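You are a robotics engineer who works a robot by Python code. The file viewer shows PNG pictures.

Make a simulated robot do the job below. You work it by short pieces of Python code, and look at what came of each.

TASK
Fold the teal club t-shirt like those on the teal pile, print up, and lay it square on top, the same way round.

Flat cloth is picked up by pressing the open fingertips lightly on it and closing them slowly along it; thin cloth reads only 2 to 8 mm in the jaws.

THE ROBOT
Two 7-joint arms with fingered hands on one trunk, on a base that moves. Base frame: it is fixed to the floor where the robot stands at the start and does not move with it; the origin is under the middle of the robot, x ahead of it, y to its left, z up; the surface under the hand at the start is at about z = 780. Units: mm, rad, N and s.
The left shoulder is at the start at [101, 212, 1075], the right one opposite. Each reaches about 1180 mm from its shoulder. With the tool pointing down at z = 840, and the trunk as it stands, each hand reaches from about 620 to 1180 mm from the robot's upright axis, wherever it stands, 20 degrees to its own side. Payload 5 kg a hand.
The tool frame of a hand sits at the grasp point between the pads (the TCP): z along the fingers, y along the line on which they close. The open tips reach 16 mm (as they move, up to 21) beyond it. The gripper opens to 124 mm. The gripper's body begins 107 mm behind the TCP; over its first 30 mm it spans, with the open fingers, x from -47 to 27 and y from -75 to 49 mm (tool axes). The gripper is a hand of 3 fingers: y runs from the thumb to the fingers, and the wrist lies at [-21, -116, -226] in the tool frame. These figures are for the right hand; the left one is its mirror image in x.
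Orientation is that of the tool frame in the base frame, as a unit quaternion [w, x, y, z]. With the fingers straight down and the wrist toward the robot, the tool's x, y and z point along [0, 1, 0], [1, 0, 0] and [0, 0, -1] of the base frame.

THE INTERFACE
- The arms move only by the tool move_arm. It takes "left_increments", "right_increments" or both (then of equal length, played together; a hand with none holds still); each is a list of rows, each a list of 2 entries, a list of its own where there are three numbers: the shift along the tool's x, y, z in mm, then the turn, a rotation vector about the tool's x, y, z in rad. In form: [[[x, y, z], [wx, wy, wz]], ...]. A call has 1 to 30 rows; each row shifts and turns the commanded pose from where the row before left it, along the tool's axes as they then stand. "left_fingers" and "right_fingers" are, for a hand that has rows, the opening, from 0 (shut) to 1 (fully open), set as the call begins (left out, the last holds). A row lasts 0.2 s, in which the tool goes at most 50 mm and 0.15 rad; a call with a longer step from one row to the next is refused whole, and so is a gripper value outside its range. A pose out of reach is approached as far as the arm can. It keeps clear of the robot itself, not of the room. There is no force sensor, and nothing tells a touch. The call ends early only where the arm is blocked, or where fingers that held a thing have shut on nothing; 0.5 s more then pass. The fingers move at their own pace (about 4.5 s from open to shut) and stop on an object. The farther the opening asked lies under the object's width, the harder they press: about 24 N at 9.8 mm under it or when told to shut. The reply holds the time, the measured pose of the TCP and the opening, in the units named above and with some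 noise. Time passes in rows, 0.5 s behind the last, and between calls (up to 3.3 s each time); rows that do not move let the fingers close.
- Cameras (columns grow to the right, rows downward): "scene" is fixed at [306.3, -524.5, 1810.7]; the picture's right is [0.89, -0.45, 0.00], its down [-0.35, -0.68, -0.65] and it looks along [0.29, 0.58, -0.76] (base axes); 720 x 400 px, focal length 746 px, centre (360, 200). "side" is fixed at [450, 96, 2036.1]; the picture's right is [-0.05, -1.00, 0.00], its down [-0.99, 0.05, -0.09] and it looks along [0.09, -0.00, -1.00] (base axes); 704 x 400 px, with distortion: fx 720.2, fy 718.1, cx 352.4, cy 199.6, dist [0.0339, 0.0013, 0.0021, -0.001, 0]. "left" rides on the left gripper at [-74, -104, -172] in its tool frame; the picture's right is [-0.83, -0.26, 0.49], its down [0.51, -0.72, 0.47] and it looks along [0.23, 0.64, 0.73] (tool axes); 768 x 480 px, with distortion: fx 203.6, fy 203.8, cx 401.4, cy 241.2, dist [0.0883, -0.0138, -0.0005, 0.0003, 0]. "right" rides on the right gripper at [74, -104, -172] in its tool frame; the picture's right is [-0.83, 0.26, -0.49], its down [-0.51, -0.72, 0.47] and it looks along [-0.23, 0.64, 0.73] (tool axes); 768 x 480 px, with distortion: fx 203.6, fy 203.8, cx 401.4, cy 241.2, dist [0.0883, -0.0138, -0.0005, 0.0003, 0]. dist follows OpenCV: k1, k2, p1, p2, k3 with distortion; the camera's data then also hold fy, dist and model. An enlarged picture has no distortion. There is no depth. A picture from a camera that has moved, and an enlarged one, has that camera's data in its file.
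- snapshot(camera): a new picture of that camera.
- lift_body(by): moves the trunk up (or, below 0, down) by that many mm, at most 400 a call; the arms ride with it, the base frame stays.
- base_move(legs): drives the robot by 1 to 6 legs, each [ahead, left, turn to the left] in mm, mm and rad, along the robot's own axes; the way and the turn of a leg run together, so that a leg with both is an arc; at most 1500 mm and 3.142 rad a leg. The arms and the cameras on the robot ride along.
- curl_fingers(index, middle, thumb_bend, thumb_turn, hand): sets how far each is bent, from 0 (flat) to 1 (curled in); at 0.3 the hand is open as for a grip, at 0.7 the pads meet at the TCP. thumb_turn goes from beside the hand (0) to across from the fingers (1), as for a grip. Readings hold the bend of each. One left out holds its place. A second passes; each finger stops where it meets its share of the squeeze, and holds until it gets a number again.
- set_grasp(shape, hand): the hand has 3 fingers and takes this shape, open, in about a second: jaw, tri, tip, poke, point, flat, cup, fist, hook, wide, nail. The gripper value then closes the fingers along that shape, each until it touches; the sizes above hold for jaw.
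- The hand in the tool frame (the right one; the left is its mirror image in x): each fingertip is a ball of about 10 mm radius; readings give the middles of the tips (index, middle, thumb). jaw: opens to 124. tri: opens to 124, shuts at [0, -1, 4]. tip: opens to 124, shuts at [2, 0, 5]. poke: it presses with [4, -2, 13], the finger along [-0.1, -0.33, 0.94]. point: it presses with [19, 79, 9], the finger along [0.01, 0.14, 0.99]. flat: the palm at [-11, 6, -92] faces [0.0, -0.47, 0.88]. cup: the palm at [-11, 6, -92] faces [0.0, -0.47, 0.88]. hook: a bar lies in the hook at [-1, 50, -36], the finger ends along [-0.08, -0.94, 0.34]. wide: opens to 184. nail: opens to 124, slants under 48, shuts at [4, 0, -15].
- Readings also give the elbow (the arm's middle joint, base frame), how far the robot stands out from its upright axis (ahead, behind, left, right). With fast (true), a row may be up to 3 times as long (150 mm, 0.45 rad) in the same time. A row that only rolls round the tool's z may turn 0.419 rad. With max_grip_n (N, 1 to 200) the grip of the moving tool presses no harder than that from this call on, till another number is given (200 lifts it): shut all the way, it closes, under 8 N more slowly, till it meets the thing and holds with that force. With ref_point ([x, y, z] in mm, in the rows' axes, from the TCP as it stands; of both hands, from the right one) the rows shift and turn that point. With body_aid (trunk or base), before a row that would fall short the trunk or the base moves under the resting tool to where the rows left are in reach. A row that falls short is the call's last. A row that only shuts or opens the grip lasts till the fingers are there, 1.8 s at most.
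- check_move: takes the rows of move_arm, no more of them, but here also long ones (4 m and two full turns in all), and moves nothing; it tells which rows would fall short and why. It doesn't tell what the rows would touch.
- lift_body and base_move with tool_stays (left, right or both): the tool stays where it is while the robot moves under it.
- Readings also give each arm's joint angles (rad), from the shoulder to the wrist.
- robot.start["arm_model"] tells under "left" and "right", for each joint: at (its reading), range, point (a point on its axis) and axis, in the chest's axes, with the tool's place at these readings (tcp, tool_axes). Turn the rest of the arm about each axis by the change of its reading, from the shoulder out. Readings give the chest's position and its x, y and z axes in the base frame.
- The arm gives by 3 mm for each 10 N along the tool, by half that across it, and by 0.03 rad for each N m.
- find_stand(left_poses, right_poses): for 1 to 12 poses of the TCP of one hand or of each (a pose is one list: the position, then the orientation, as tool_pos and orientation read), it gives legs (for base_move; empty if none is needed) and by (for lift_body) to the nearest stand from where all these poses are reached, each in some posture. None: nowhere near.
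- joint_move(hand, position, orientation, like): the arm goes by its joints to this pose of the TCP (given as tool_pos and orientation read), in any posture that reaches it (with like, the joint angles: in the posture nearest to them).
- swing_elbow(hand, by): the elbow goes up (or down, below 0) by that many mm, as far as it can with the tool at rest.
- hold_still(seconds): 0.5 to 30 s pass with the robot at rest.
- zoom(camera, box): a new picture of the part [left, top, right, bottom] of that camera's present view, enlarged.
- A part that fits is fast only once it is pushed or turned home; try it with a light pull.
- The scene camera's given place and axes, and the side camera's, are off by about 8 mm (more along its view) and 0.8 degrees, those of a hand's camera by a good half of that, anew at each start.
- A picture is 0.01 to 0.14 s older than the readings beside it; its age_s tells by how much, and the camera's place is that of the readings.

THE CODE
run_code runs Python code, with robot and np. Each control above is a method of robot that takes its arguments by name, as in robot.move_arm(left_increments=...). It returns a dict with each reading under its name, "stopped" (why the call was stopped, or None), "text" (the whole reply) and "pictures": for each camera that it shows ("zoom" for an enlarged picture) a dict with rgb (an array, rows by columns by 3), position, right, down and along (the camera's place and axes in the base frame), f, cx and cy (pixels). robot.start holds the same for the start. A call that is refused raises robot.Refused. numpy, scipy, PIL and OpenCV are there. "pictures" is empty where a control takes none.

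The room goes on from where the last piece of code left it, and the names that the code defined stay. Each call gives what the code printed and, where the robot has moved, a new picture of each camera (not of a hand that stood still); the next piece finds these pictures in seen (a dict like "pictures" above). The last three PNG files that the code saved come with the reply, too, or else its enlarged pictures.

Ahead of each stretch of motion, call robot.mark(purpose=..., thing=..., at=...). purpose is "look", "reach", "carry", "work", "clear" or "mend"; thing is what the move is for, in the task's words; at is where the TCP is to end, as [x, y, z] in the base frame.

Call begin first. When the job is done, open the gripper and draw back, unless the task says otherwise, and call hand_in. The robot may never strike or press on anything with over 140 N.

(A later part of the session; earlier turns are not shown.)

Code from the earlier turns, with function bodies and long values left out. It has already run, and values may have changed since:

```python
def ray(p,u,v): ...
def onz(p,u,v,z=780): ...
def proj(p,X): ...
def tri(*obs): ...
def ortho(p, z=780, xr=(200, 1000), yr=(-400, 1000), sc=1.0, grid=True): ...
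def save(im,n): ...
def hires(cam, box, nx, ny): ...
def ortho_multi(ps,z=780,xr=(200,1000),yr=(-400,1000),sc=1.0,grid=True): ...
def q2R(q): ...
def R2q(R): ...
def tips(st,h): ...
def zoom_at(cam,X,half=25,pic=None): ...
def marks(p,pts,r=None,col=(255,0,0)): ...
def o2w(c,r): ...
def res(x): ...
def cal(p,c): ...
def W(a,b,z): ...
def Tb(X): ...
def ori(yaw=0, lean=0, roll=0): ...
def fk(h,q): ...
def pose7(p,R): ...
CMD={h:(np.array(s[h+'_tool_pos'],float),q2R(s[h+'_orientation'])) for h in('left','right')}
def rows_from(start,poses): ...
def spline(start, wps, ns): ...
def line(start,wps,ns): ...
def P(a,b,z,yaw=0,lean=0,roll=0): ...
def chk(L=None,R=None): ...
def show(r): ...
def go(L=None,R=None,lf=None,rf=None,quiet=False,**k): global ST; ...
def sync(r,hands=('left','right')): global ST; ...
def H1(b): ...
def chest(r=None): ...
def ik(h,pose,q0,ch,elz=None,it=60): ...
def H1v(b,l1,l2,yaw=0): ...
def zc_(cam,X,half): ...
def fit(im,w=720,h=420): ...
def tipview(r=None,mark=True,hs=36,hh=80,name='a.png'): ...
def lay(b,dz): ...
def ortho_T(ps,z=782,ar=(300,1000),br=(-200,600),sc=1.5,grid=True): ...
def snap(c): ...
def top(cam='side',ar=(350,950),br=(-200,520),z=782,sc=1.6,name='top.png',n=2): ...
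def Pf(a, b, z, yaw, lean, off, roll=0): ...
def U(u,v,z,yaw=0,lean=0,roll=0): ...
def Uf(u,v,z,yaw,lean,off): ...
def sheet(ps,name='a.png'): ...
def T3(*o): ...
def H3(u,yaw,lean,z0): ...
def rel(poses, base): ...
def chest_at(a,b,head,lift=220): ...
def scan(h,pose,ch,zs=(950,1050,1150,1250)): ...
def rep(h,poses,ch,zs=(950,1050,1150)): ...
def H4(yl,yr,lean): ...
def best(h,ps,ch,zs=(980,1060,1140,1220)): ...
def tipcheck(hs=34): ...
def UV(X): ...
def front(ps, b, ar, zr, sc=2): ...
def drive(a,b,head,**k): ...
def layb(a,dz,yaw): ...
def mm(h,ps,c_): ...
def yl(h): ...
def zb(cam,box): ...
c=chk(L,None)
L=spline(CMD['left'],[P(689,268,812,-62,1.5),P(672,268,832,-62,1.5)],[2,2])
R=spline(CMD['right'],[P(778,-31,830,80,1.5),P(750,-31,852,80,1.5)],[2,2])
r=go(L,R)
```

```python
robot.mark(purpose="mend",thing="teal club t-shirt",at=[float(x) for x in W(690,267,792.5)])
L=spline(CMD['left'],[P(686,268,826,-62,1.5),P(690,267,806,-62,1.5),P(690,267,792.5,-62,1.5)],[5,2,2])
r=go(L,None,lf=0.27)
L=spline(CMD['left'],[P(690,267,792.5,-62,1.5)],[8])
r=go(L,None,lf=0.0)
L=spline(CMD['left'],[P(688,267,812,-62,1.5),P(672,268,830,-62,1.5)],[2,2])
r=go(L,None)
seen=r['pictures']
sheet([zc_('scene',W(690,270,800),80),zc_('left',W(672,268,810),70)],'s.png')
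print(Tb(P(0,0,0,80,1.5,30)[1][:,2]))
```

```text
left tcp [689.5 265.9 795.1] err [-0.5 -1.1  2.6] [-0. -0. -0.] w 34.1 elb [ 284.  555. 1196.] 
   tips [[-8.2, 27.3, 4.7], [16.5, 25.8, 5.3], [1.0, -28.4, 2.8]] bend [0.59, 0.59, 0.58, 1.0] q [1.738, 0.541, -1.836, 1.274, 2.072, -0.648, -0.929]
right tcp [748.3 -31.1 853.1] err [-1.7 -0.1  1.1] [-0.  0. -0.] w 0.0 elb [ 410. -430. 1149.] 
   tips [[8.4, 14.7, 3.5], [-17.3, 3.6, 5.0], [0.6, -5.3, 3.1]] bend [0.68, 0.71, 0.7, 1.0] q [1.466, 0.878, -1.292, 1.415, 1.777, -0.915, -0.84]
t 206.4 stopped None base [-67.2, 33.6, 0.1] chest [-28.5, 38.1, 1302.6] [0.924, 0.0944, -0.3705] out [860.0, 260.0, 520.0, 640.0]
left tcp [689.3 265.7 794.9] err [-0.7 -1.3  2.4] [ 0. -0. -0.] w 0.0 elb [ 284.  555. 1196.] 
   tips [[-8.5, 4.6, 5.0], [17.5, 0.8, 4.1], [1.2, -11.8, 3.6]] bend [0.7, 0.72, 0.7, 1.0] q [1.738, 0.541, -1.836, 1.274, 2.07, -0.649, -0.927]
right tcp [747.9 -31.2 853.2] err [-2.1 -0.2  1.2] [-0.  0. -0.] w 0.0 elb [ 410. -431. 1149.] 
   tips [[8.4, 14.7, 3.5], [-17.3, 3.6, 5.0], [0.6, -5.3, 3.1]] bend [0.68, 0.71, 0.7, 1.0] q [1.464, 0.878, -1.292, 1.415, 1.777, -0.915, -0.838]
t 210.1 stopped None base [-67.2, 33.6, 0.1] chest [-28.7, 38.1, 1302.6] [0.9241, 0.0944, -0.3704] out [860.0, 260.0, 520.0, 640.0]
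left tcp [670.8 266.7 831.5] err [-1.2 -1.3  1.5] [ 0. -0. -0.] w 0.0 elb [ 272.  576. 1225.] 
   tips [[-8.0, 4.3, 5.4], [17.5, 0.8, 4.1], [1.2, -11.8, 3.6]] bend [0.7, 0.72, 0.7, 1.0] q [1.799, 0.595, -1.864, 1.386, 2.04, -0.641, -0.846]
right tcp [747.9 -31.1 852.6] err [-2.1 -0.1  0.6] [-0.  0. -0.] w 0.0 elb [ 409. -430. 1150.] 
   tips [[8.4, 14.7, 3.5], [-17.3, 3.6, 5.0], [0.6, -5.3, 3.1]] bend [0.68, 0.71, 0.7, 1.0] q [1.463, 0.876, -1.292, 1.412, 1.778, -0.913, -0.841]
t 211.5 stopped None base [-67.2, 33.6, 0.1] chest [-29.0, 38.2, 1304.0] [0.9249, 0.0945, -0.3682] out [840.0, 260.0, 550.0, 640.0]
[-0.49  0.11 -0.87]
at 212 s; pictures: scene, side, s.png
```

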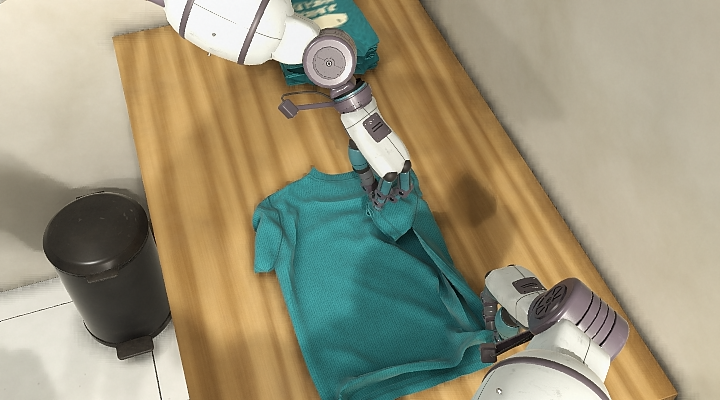

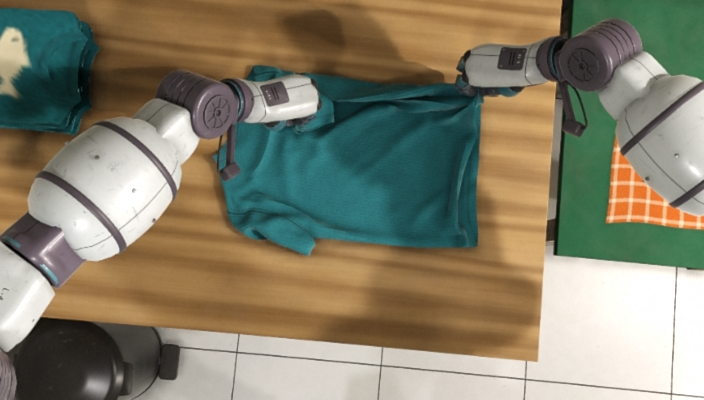

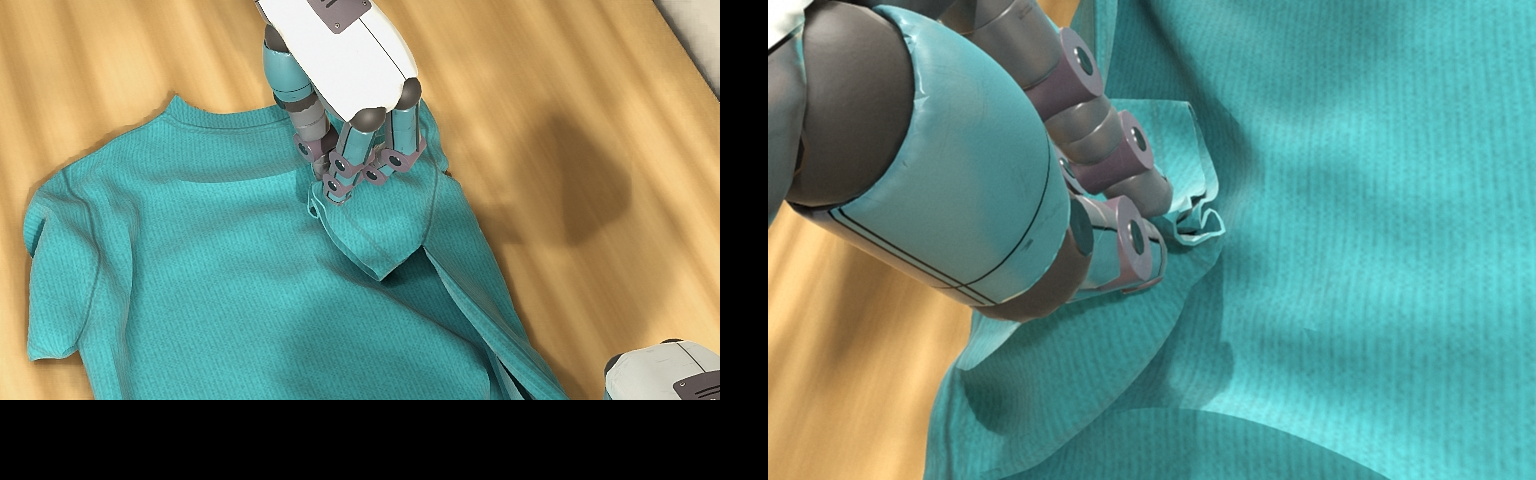

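```python
robot.mark(purpose="work",thing="teal club t-shirt",at=[float(x) for x in W(645,270,815)])
L=spline(CMD['left'],[P(668,268,832,-62,1.5),P(655,269,828,-62,1.5),P(645,270,814,-62,1.5)],[4,3,3])
R=spline(CMD['right'],[P(738,-31,872,82,1.5,-30),P(708,-31,852,84,1.5,-35),P(690,-31,822,85,1.5,-30)],[4,3,3])
c=chk(L,R)
r=go(L,R)
seen=r['pictures']
top(ar=(400,860),br=(-100,480),sc=1.8,name='t.png')
sheet([zc_('scene',W(690,270,800),80),zc_('left',W(700,100,800),110),zc_('right',W(690,-31,800),70),zc_('scene',W(700,10,800),90)],'s.png')
```

```text
every row is in reach
left fingertips at the last pose, as now bent (base frame): [[669.0, 168.0, 811.0], [693.0, 179.0, 812.0], [673.0, 186.0, 812.0]]
right fingertips at the last pose, as now bent (base frame): [[676.0, -113.0, 815.0], [695.0, -129.0, 827.0], [676.0, -133.0, 819.0]]
left tcp [644.5 269.2 816.6] err [-0.5 -0.8  2.6] [-0.  0. -0.] w 0.0 elb [ 258.  589. 1223.] 
   tips [[-8.0, 4.3, 5.4], [17.5, 0.8, 4.1], [1.2, -11.8, 3.6]] bend [0.7, 0.72, 0.7, 1.0] q [1.796, 0.635, -1.892, 1.457, 2.007, -0.595, -0.82]
right tcp [688.7 -30.6 823.3] err [-1.3  0.4  1.3] [-0.  0. -0.] w 0.0 elb [ 349. -498. 1148.] 
   tips [[8.4, 14.7, 3.5], [-17.3, 3.6, 5.0], [0.6, -5.3, 3.1]] bend [0.68, 0.71, 0.7, 1.0] q [1.339, 1.051, -1.384, 1.847, 0.977, -0.51, -0.473]
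t 214.3 stopped None base [-67.1, 33.6, 0.1] chest [-28.8, 38.2, 1303.5] [0.9245, 0.0945, -0.3693] out [810.0, 260.0, 560.0, 700.0]
at 214 s; pictures: scene, right, left, side, t.png, s.png
```

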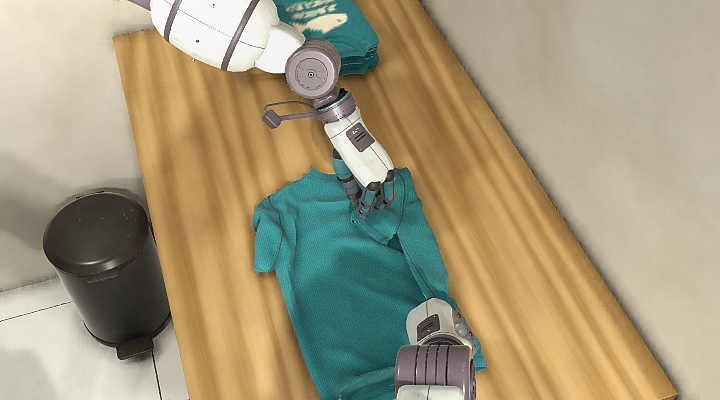

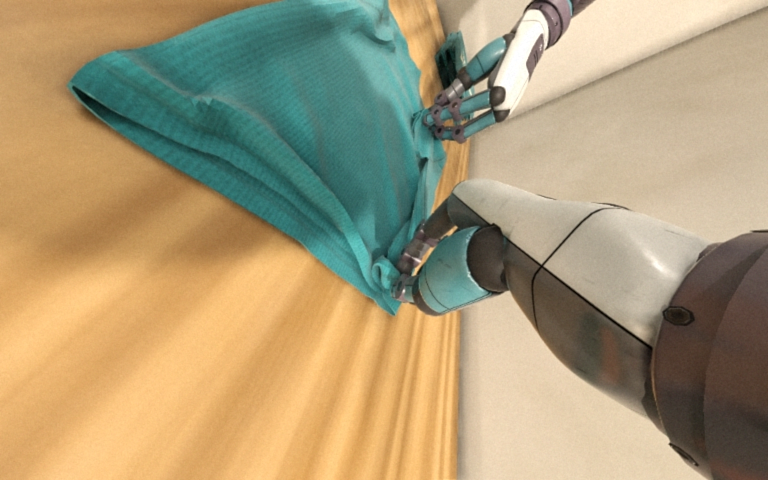

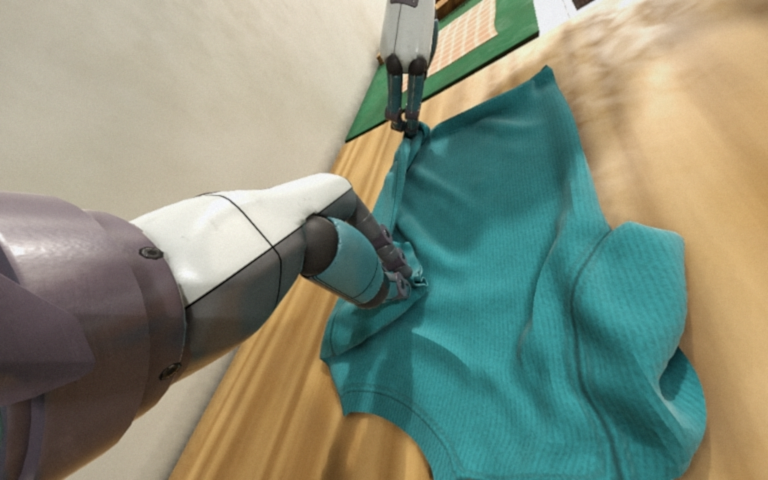

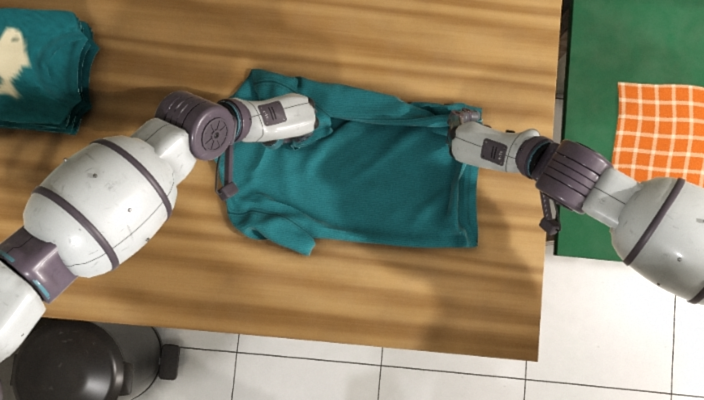

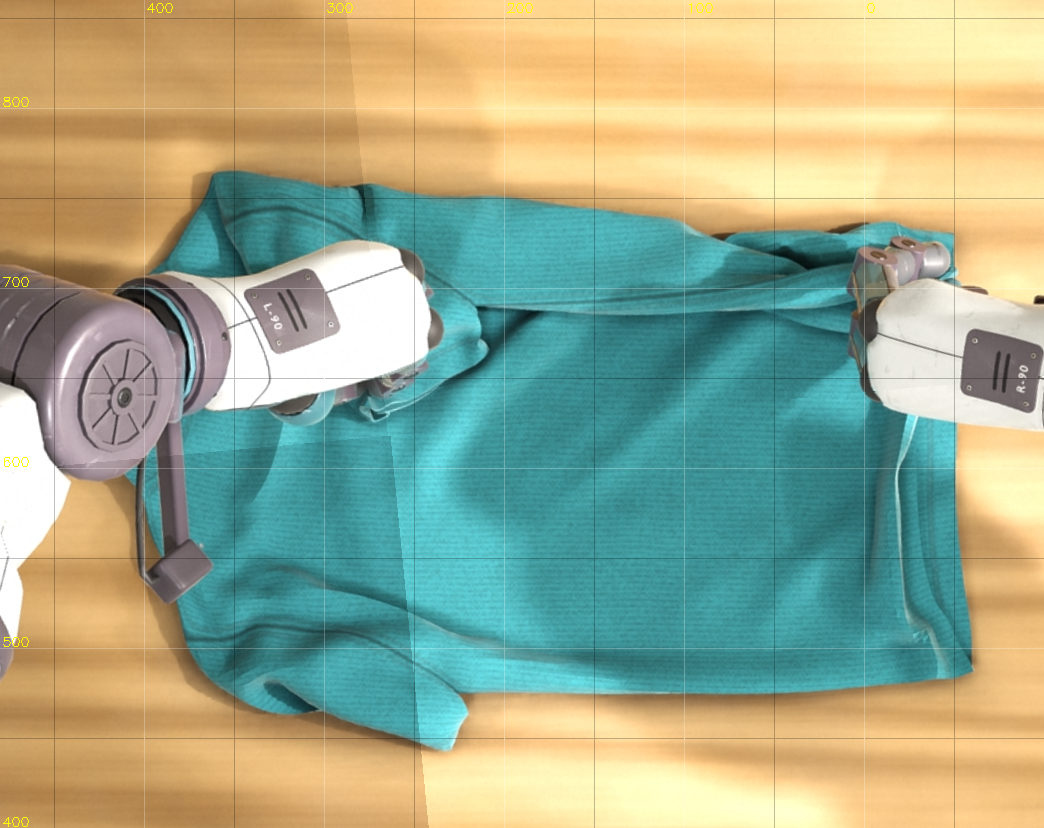

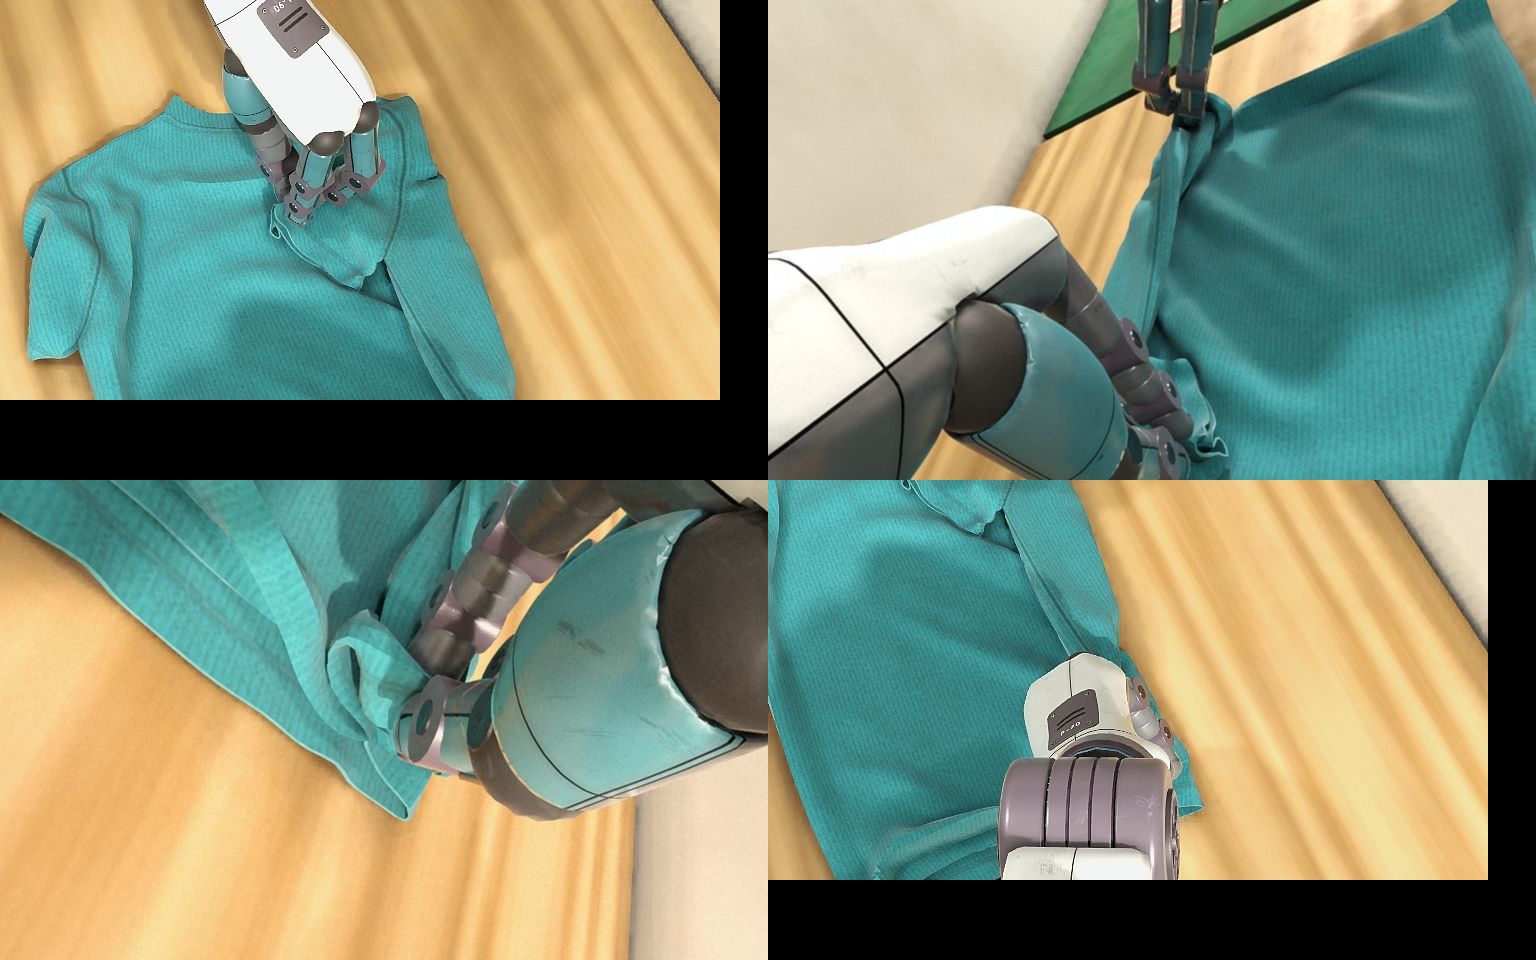

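```python
robot.mark(purpose="work",thing="teal club t-shirt",at=[float(x) for x in W(626,264,803)])
L=spline(CMD['left'],[P(632,266,809,-62,1.5),P(626,264,802,-62,1.5)],[2,2])
R=spline(CMD['right'],[P(689,-32,816,85,1.5,-26),P(688,-33,812,85,1.5,-22)],[2,2])
r=go(L,R)
robot.mark(purpose="clear",thing="teal club t-shirt",at=[float(x) for x in W(620,264,850)])
L=spline(CMD['left'],[P(626,264,802,-62,1.5),P(624,264,820,-62,1.5),P(610,266,852,-62,1.5)],[5,2,2])
R=spline(CMD['right'],[P(688,-33,812,85,1.5,-22),P(684,-33,830,85,1.5,-20),P(665,-35,862,85,1.5,-12)],[5,2,2])
r=go(L,R,lf=0.3,rf=0.3)
seen=r['pictures']
top(ar=(400,860),br=(-100,480),sc=1.8,name='t.png')
sheet([zc_('scene',W(690,270,800),80),zc_('left',W(700,100,800),110),zc_('right',W(690,-31,800),70),zc_('left',W(480,300,790),90)],'s.png')
```

```text
left tcp [625.4 263.  804. ] err [-0.6 -1.   2. ] [-0. -0. -0.] w 0.0 elb [ 252.  594. 1221.] 
   tips [[-8.0, 4.3, 5.4], [17.5, 0.8, 4.1], [1.2, -11.8, 3.6]] bend [0.7, 0.72, 0.7, 1.0] q [1.789, 0.651, -1.916, 1.506, 1.967, -0.557, -0.78]
right tcp [686.8 -32.6 812.7] err [-1.2  0.4  0.7] [-0.01  0.   -0.  ] w 0.0 elb [ 363. -490. 1157.] 
   tips [[8.4, 14.7, 3.5], [-17.3, 3.6, 5.0], [0.6, -5.3, 3.1]] bend [0.68, 0.71, 0.7, 1.0] q [1.403, 1.031, -1.442, 1.773, 1.269, -0.536, -0.634]
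t 216.0 stopped None base [-67.2, 33.6, 0.1] chest [-29.0, 38.3, 1303.8] [0.9248, 0.0945, -0.3686] out [800.0, 260.0, 570.0, 690.0]
left tcp [609.7 265.2 854. ] err [-0.3 -0.8  2. ] [ 0.  0. -0.] w 38.2 elb [ 238.  612. 1257.] 
   tips [[-8.6, 28.0, 5.4], [14.6, 29.4, 3.8], [-0.1, -28.9, 2.9]] bend [0.58, 0.58, 0.58, 1.0] q [1.888, 0.703, -1.948, 1.618, 1.946, -0.567, -0.696]
right tcp [663.7 -34.8 862.3] err [-1.3  0.2  0.3] [-0. -0.  0.] w 37.7 elb [ 364. -498. 1179.] 
   tips [[7.7, 27.7, 4.8], [-15.5, 27.9, 2.8], [0.4, -29.9, 5.0]] bend [0.58, 0.58, 0.58, 1.0] q [1.477, 1.061, -1.41, 1.806, 1.51, -0.7, -0.677]
t 219.3 stopped None base [-67.1, 33.6, 0.1] chest [-27.5, 38.0, 1302.2] [0.9234, 0.0944, -0.372] out [780.0, 260.0, 590.0, 700.0]
at 219 s; pictures: scene, right, left, side, t.png, s.png
```

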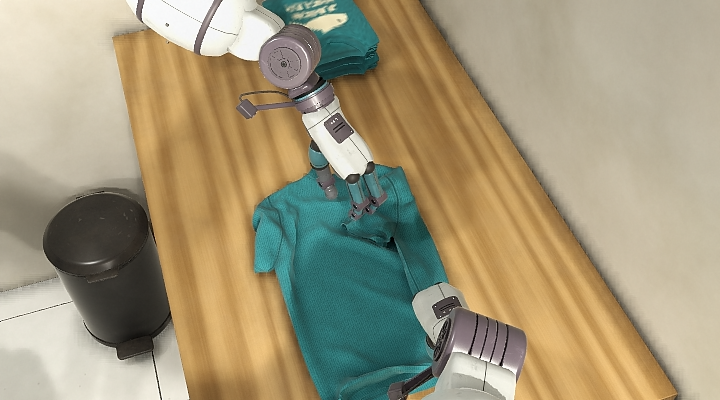

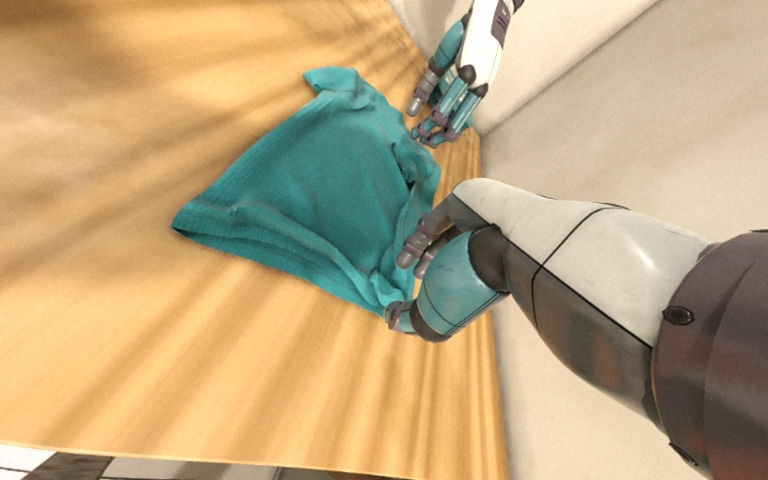

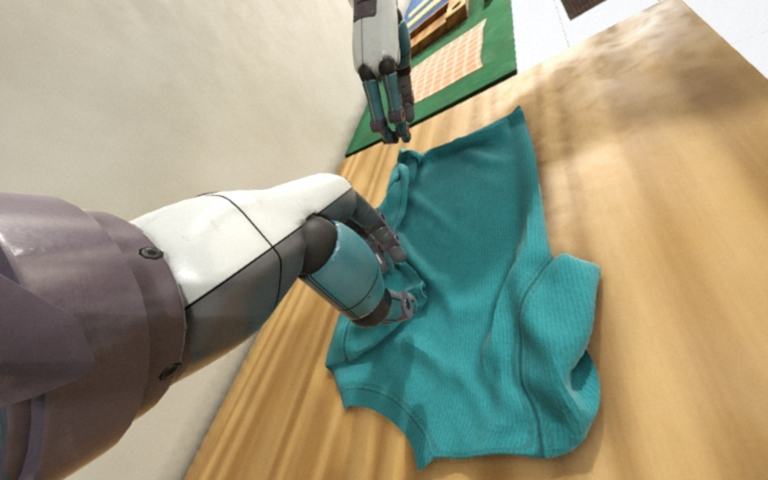

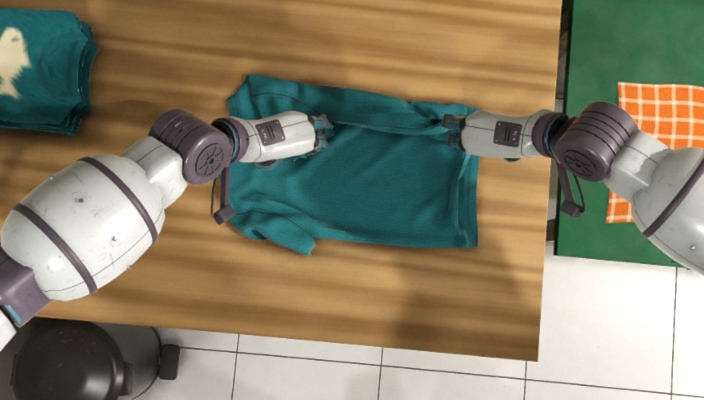

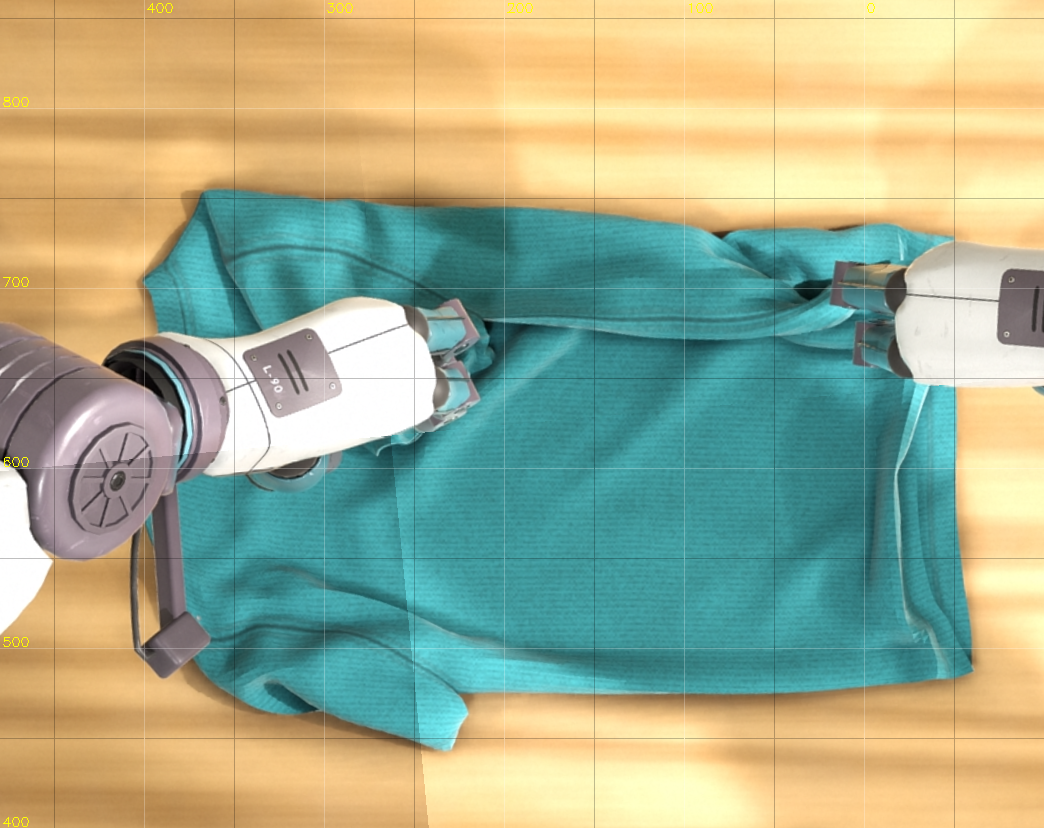

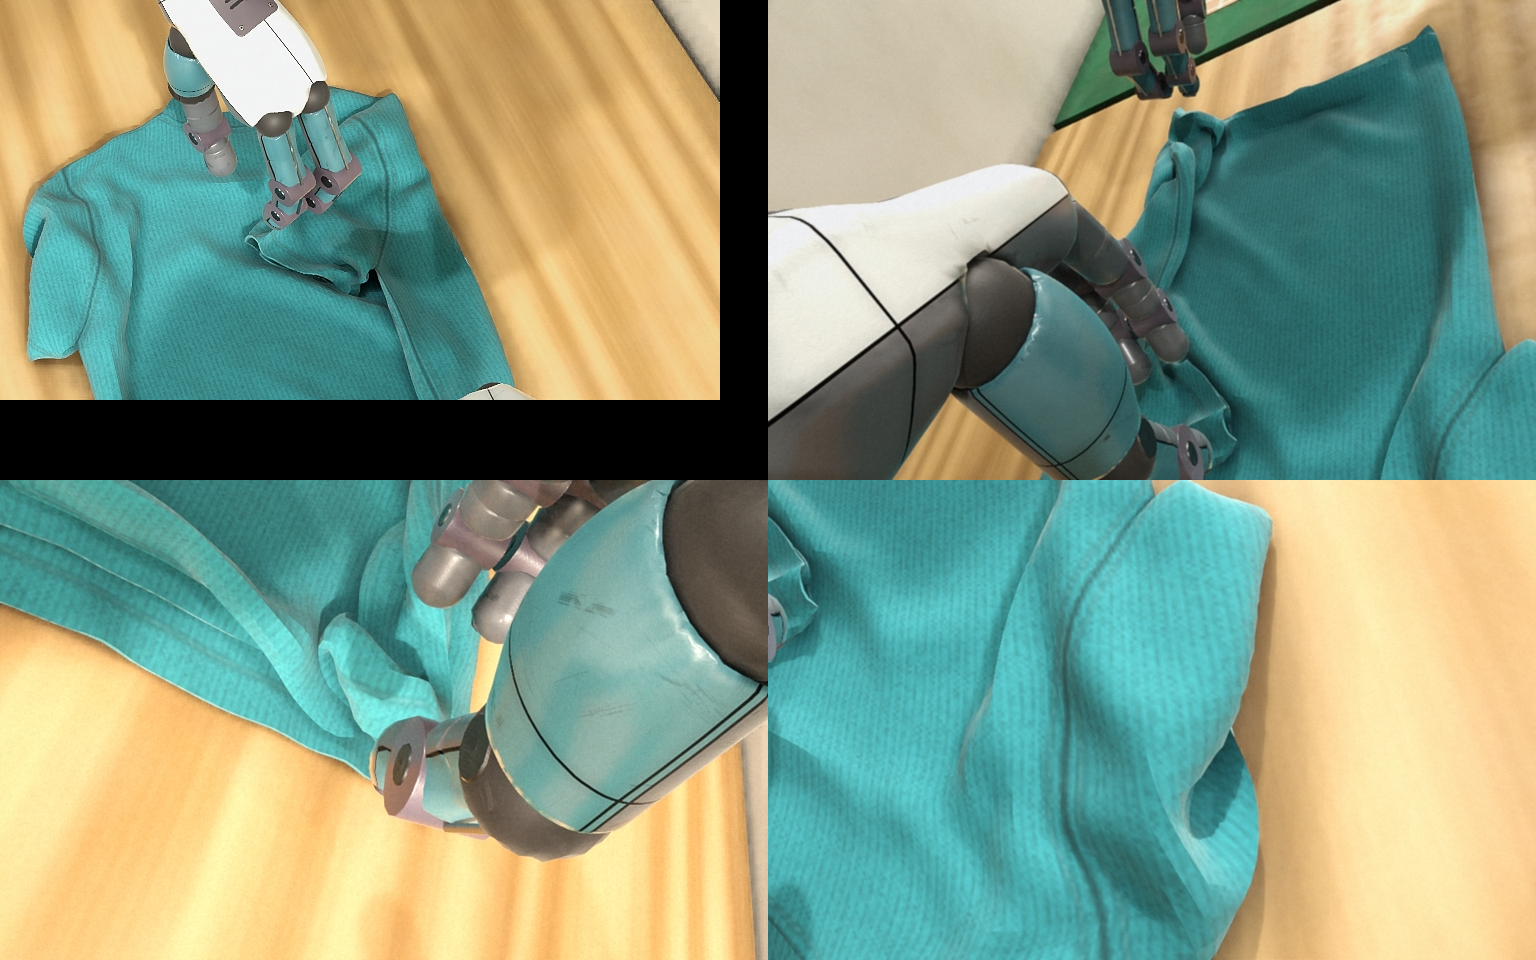

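```python
Lw=[P(540,280,860,-68,1.5),P(474,290,832,-72,1.5)]
Rw=[P(580,-32,862,85,1.5,0),P(502,-25,835,85,1.5,0)]
L=spline(CMD['left'],Lw,[3,4]); R=spline(CMD['right'],Rw,[3,4])
c=chk(L,R)
# rehearse the fold
L2=spline(CMD['left'],Lw+[P(474,290,794,-72,1.5),P(510,290,890,-72,1.5,0),P(590,285,880,-72,1.5,-20),P(640,280,815,-72,1.5,-15)],[3,4,2,4,4,4])
R2=spline(CMD['right'],Rw+[P(502,-25,797,85,1.5),P(520,-25,860,85,1.5,15),P(565,-25,858,85,1.5,30),P(600,-25,815,85,1.5,25)],[3,4,2,4,4,4])
c=chk(L2,R2)
print(Tb(P(0,0,0,-72,1.5,-20)[1][:,2]),Tb(P(0,0,0,85,1.5,30)[1][:,2]))
```

```text
every row is in reach
left fingertips at the last pose, as now bent (base frame): [[507.0, 190.0, 829.0], [529.0, 193.0, 829.0], [505.0, 248.0, 830.0]]
right fingertips at the last pose, as now bent (base frame): [[491.0, -66.0, 831.0], [514.0, -72.0, 832.0], [485.0, -125.0, 831.0]]
every row is in reach
left fingertips at the last pose, as now bent (base frame): [[669.0, 156.0, 815.0], [691.0, 159.0, 809.0], [667.0, 214.0, 813.0]]
right fingertips at the last pose, as now bent (base frame): [[586.0, -80.0, 815.0], [608.0, -86.0, 806.0], [580.0, -138.0, 811.0]]
[-0.32 -0.13 -0.94] [-0.5   0.07 -0.87]
at 219 s; pictures: scene, side
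```

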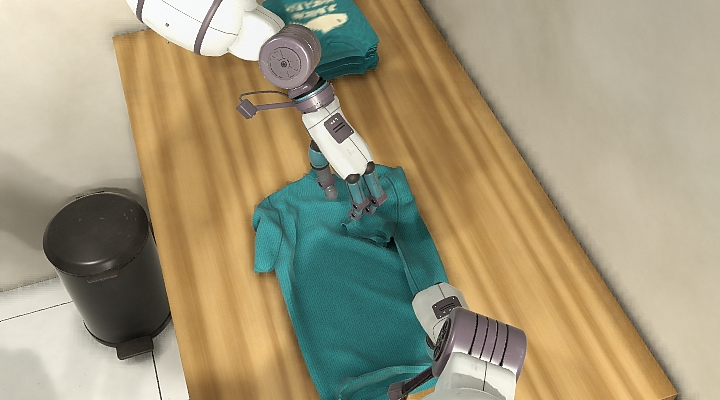

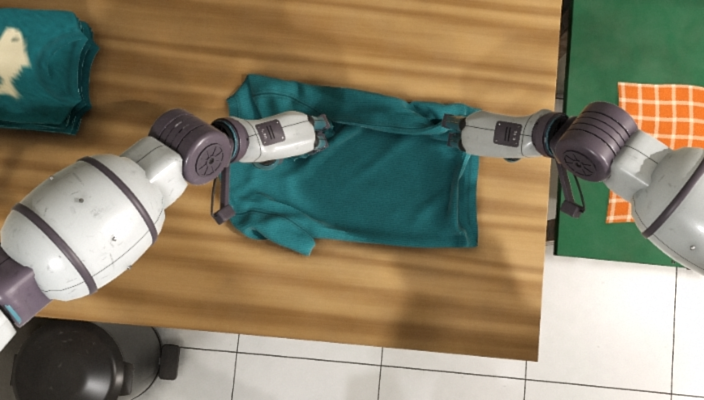

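```python
robot.mark(purpose="reach",thing="teal club t-shirt",at=[float(x) for x in W(474,290,832)])
r=go(L,R)
seen=r['pictures']
top(ar=(400,860),br=(-100,480),sc=1.8,name='t.png')
sheet([zc_('scene',W(700,0,790),70),zc_('left',W(475,290,790),70),zc_('right',W(500,-25,790),60),zc_('scene',W(490,290,790),70)],'s.png')
```

```text
left tcp [473.5 289.3 833.9] err [-0.5 -0.7  1.9] [ 0.  0. -0.] w 38.2 elb [ 154.  668. 1254.] 
   tips [[-8.6, 28.0, 5.4], [14.6, 29.4, 3.8], [-0.1, -28.9, 2.9]] bend [0.58, 0.58, 0.58, 1.0] q [1.868, 0.913, -1.997, 1.888, 1.888, -0.572, -0.836]
right tcp [501.  -24.8 835. ] err [-1.   0.2  0. ] [-0. -0.  0.] w 37.7 elb [ 325. -532. 1180.] 
   tips [[7.7, 27.7, 4.8], [-15.5, 27.9, 2.8], [0.4, -29.9, 5.0]] bend [0.58, 0.58, 0.58, 1.0] q [1.393, 1.159, -1.471, 2.073, 1.445, -0.684, -0.438]
t 221.2 stopped None base [-67.2, 33.6, 0.1] chest [-28.3, 38.2, 1302.9] [0.9241, 0.0945, -0.3703] out [670.0, 260.0, 660.0, 720.0]
at 221 s; pictures: scene, right, left, side, t.png, s.png
```

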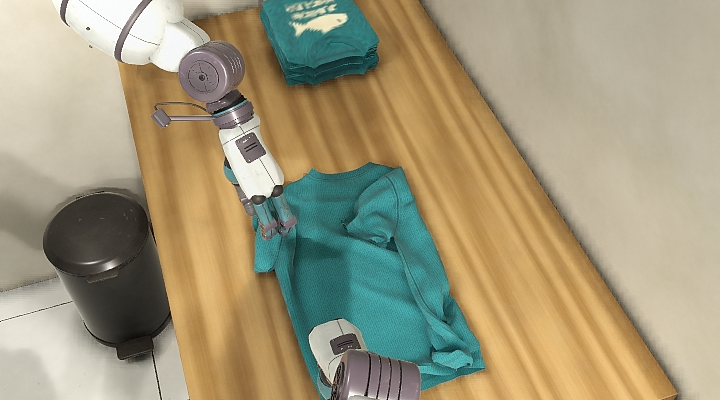

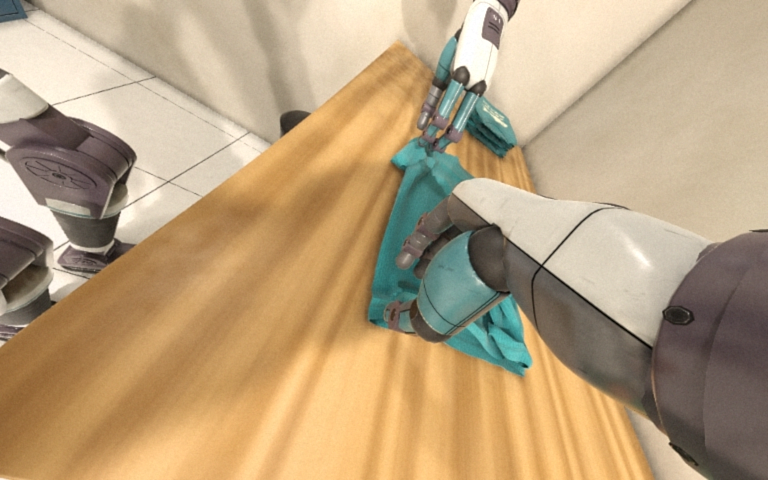

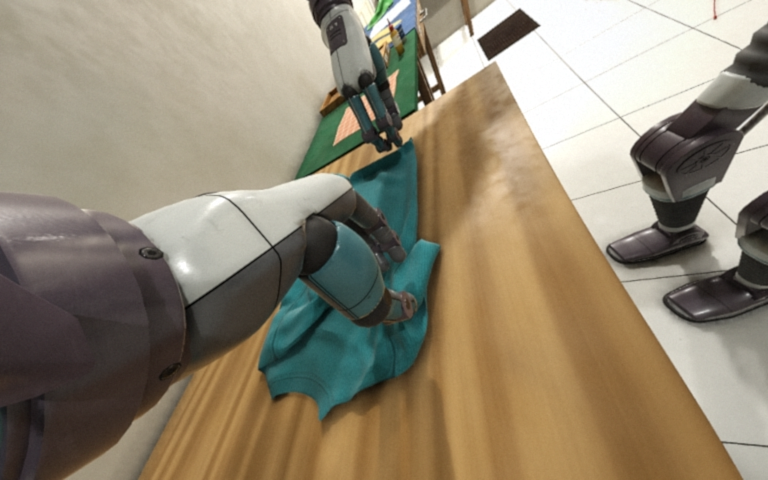

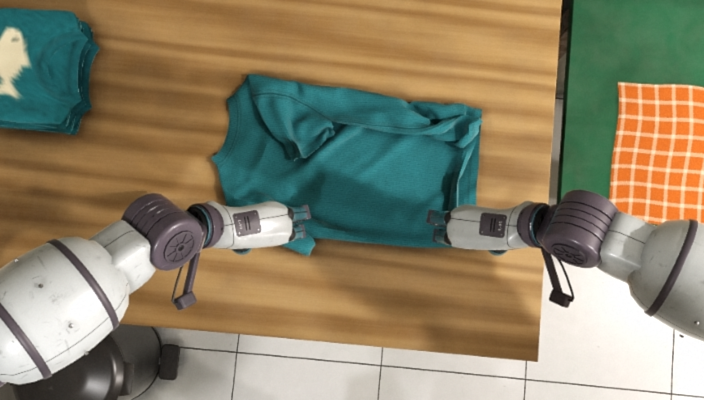

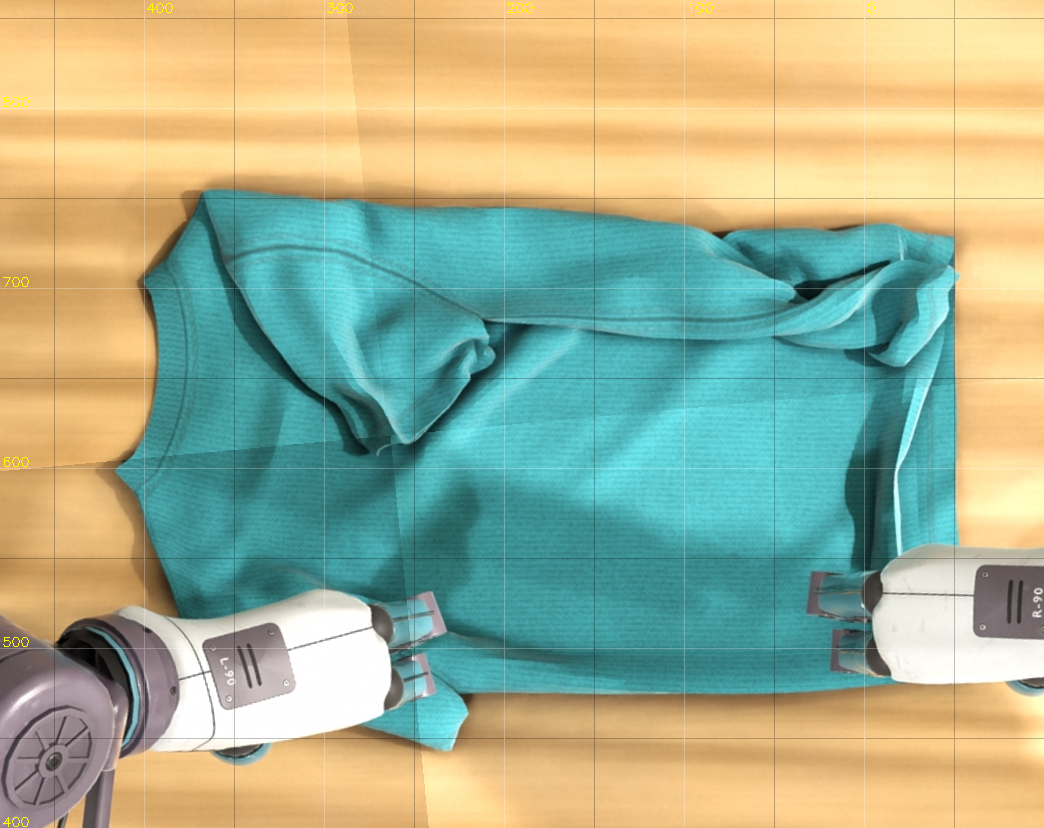

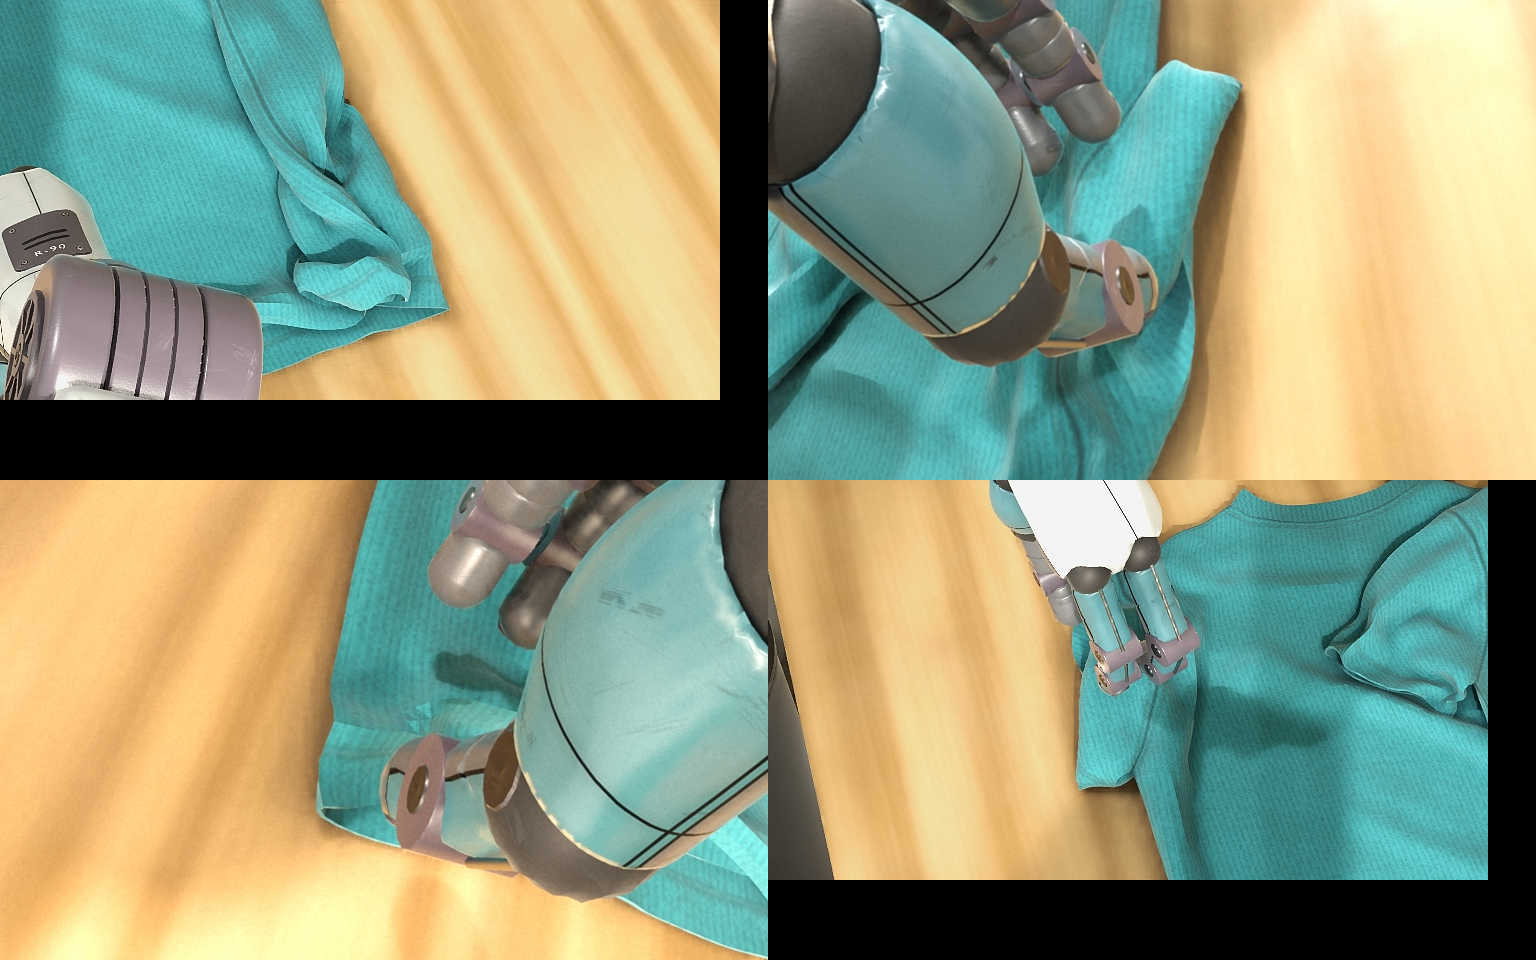

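```python
robot.mark(purpose="reach",thing="teal club t-shirt",at=[float(x) for x in W(473,286,792)])
L=spline(CMD['left'],[P(473,287,806,-74,1.5),P(473,286,792,-74,1.5)],[3,2])
R=spline(CMD['right'],[P(494,-28,810,88,1.5),P(493,-29,797,88,1.5)],[3,2])
r=go(L,R,lf=0.27,rf=0.22)
seen=r['pictures']
sheet([zc_('left',W(473,286,790),50),zc_('right',W(493,-29,790),45)],'s.png')
```

```text
left tcp [472.3 285.3 795. ] err [-0.7 -0.7  3. ] [-0.  0.  0.] w 32.4 elb [ 164.  659. 1231.] 
   tips [[-7.6, 25.8, 5.1], [15.3, 26.1, 4.4], [0.0, -27.5, 3.6]] bend [0.6, 0.59, 0.6, 1.0] q [1.796, 0.878, -1.988, 1.831, 1.916, -0.557, -0.934]
right tcp [491.5 -28.1 801.2] err [-1.5  0.9  4.2] [-0.   -0.01  0.  ] w 29.3 elb [ 327. -527. 1170.] 
   tips [[8.4, 23.3, 4.8], [-15.7, 23.5, 3.7], [0.1, -22.7, 3.2]] bend [0.62, 0.61, 0.61, 1.0] q [1.372, 1.141, -1.517, 2.035, 1.471, -0.648, -0.539]
t 222.7 stopped None base [-67.2, 33.6, 0.1] chest [-29.8, 38.5, 1302.8] [0.9246, 0.0944, -0.3691] out [680.0, 260.0, 650.0, 710.0]
at 223 s; pictures: scene, right, left, side, s.png
```

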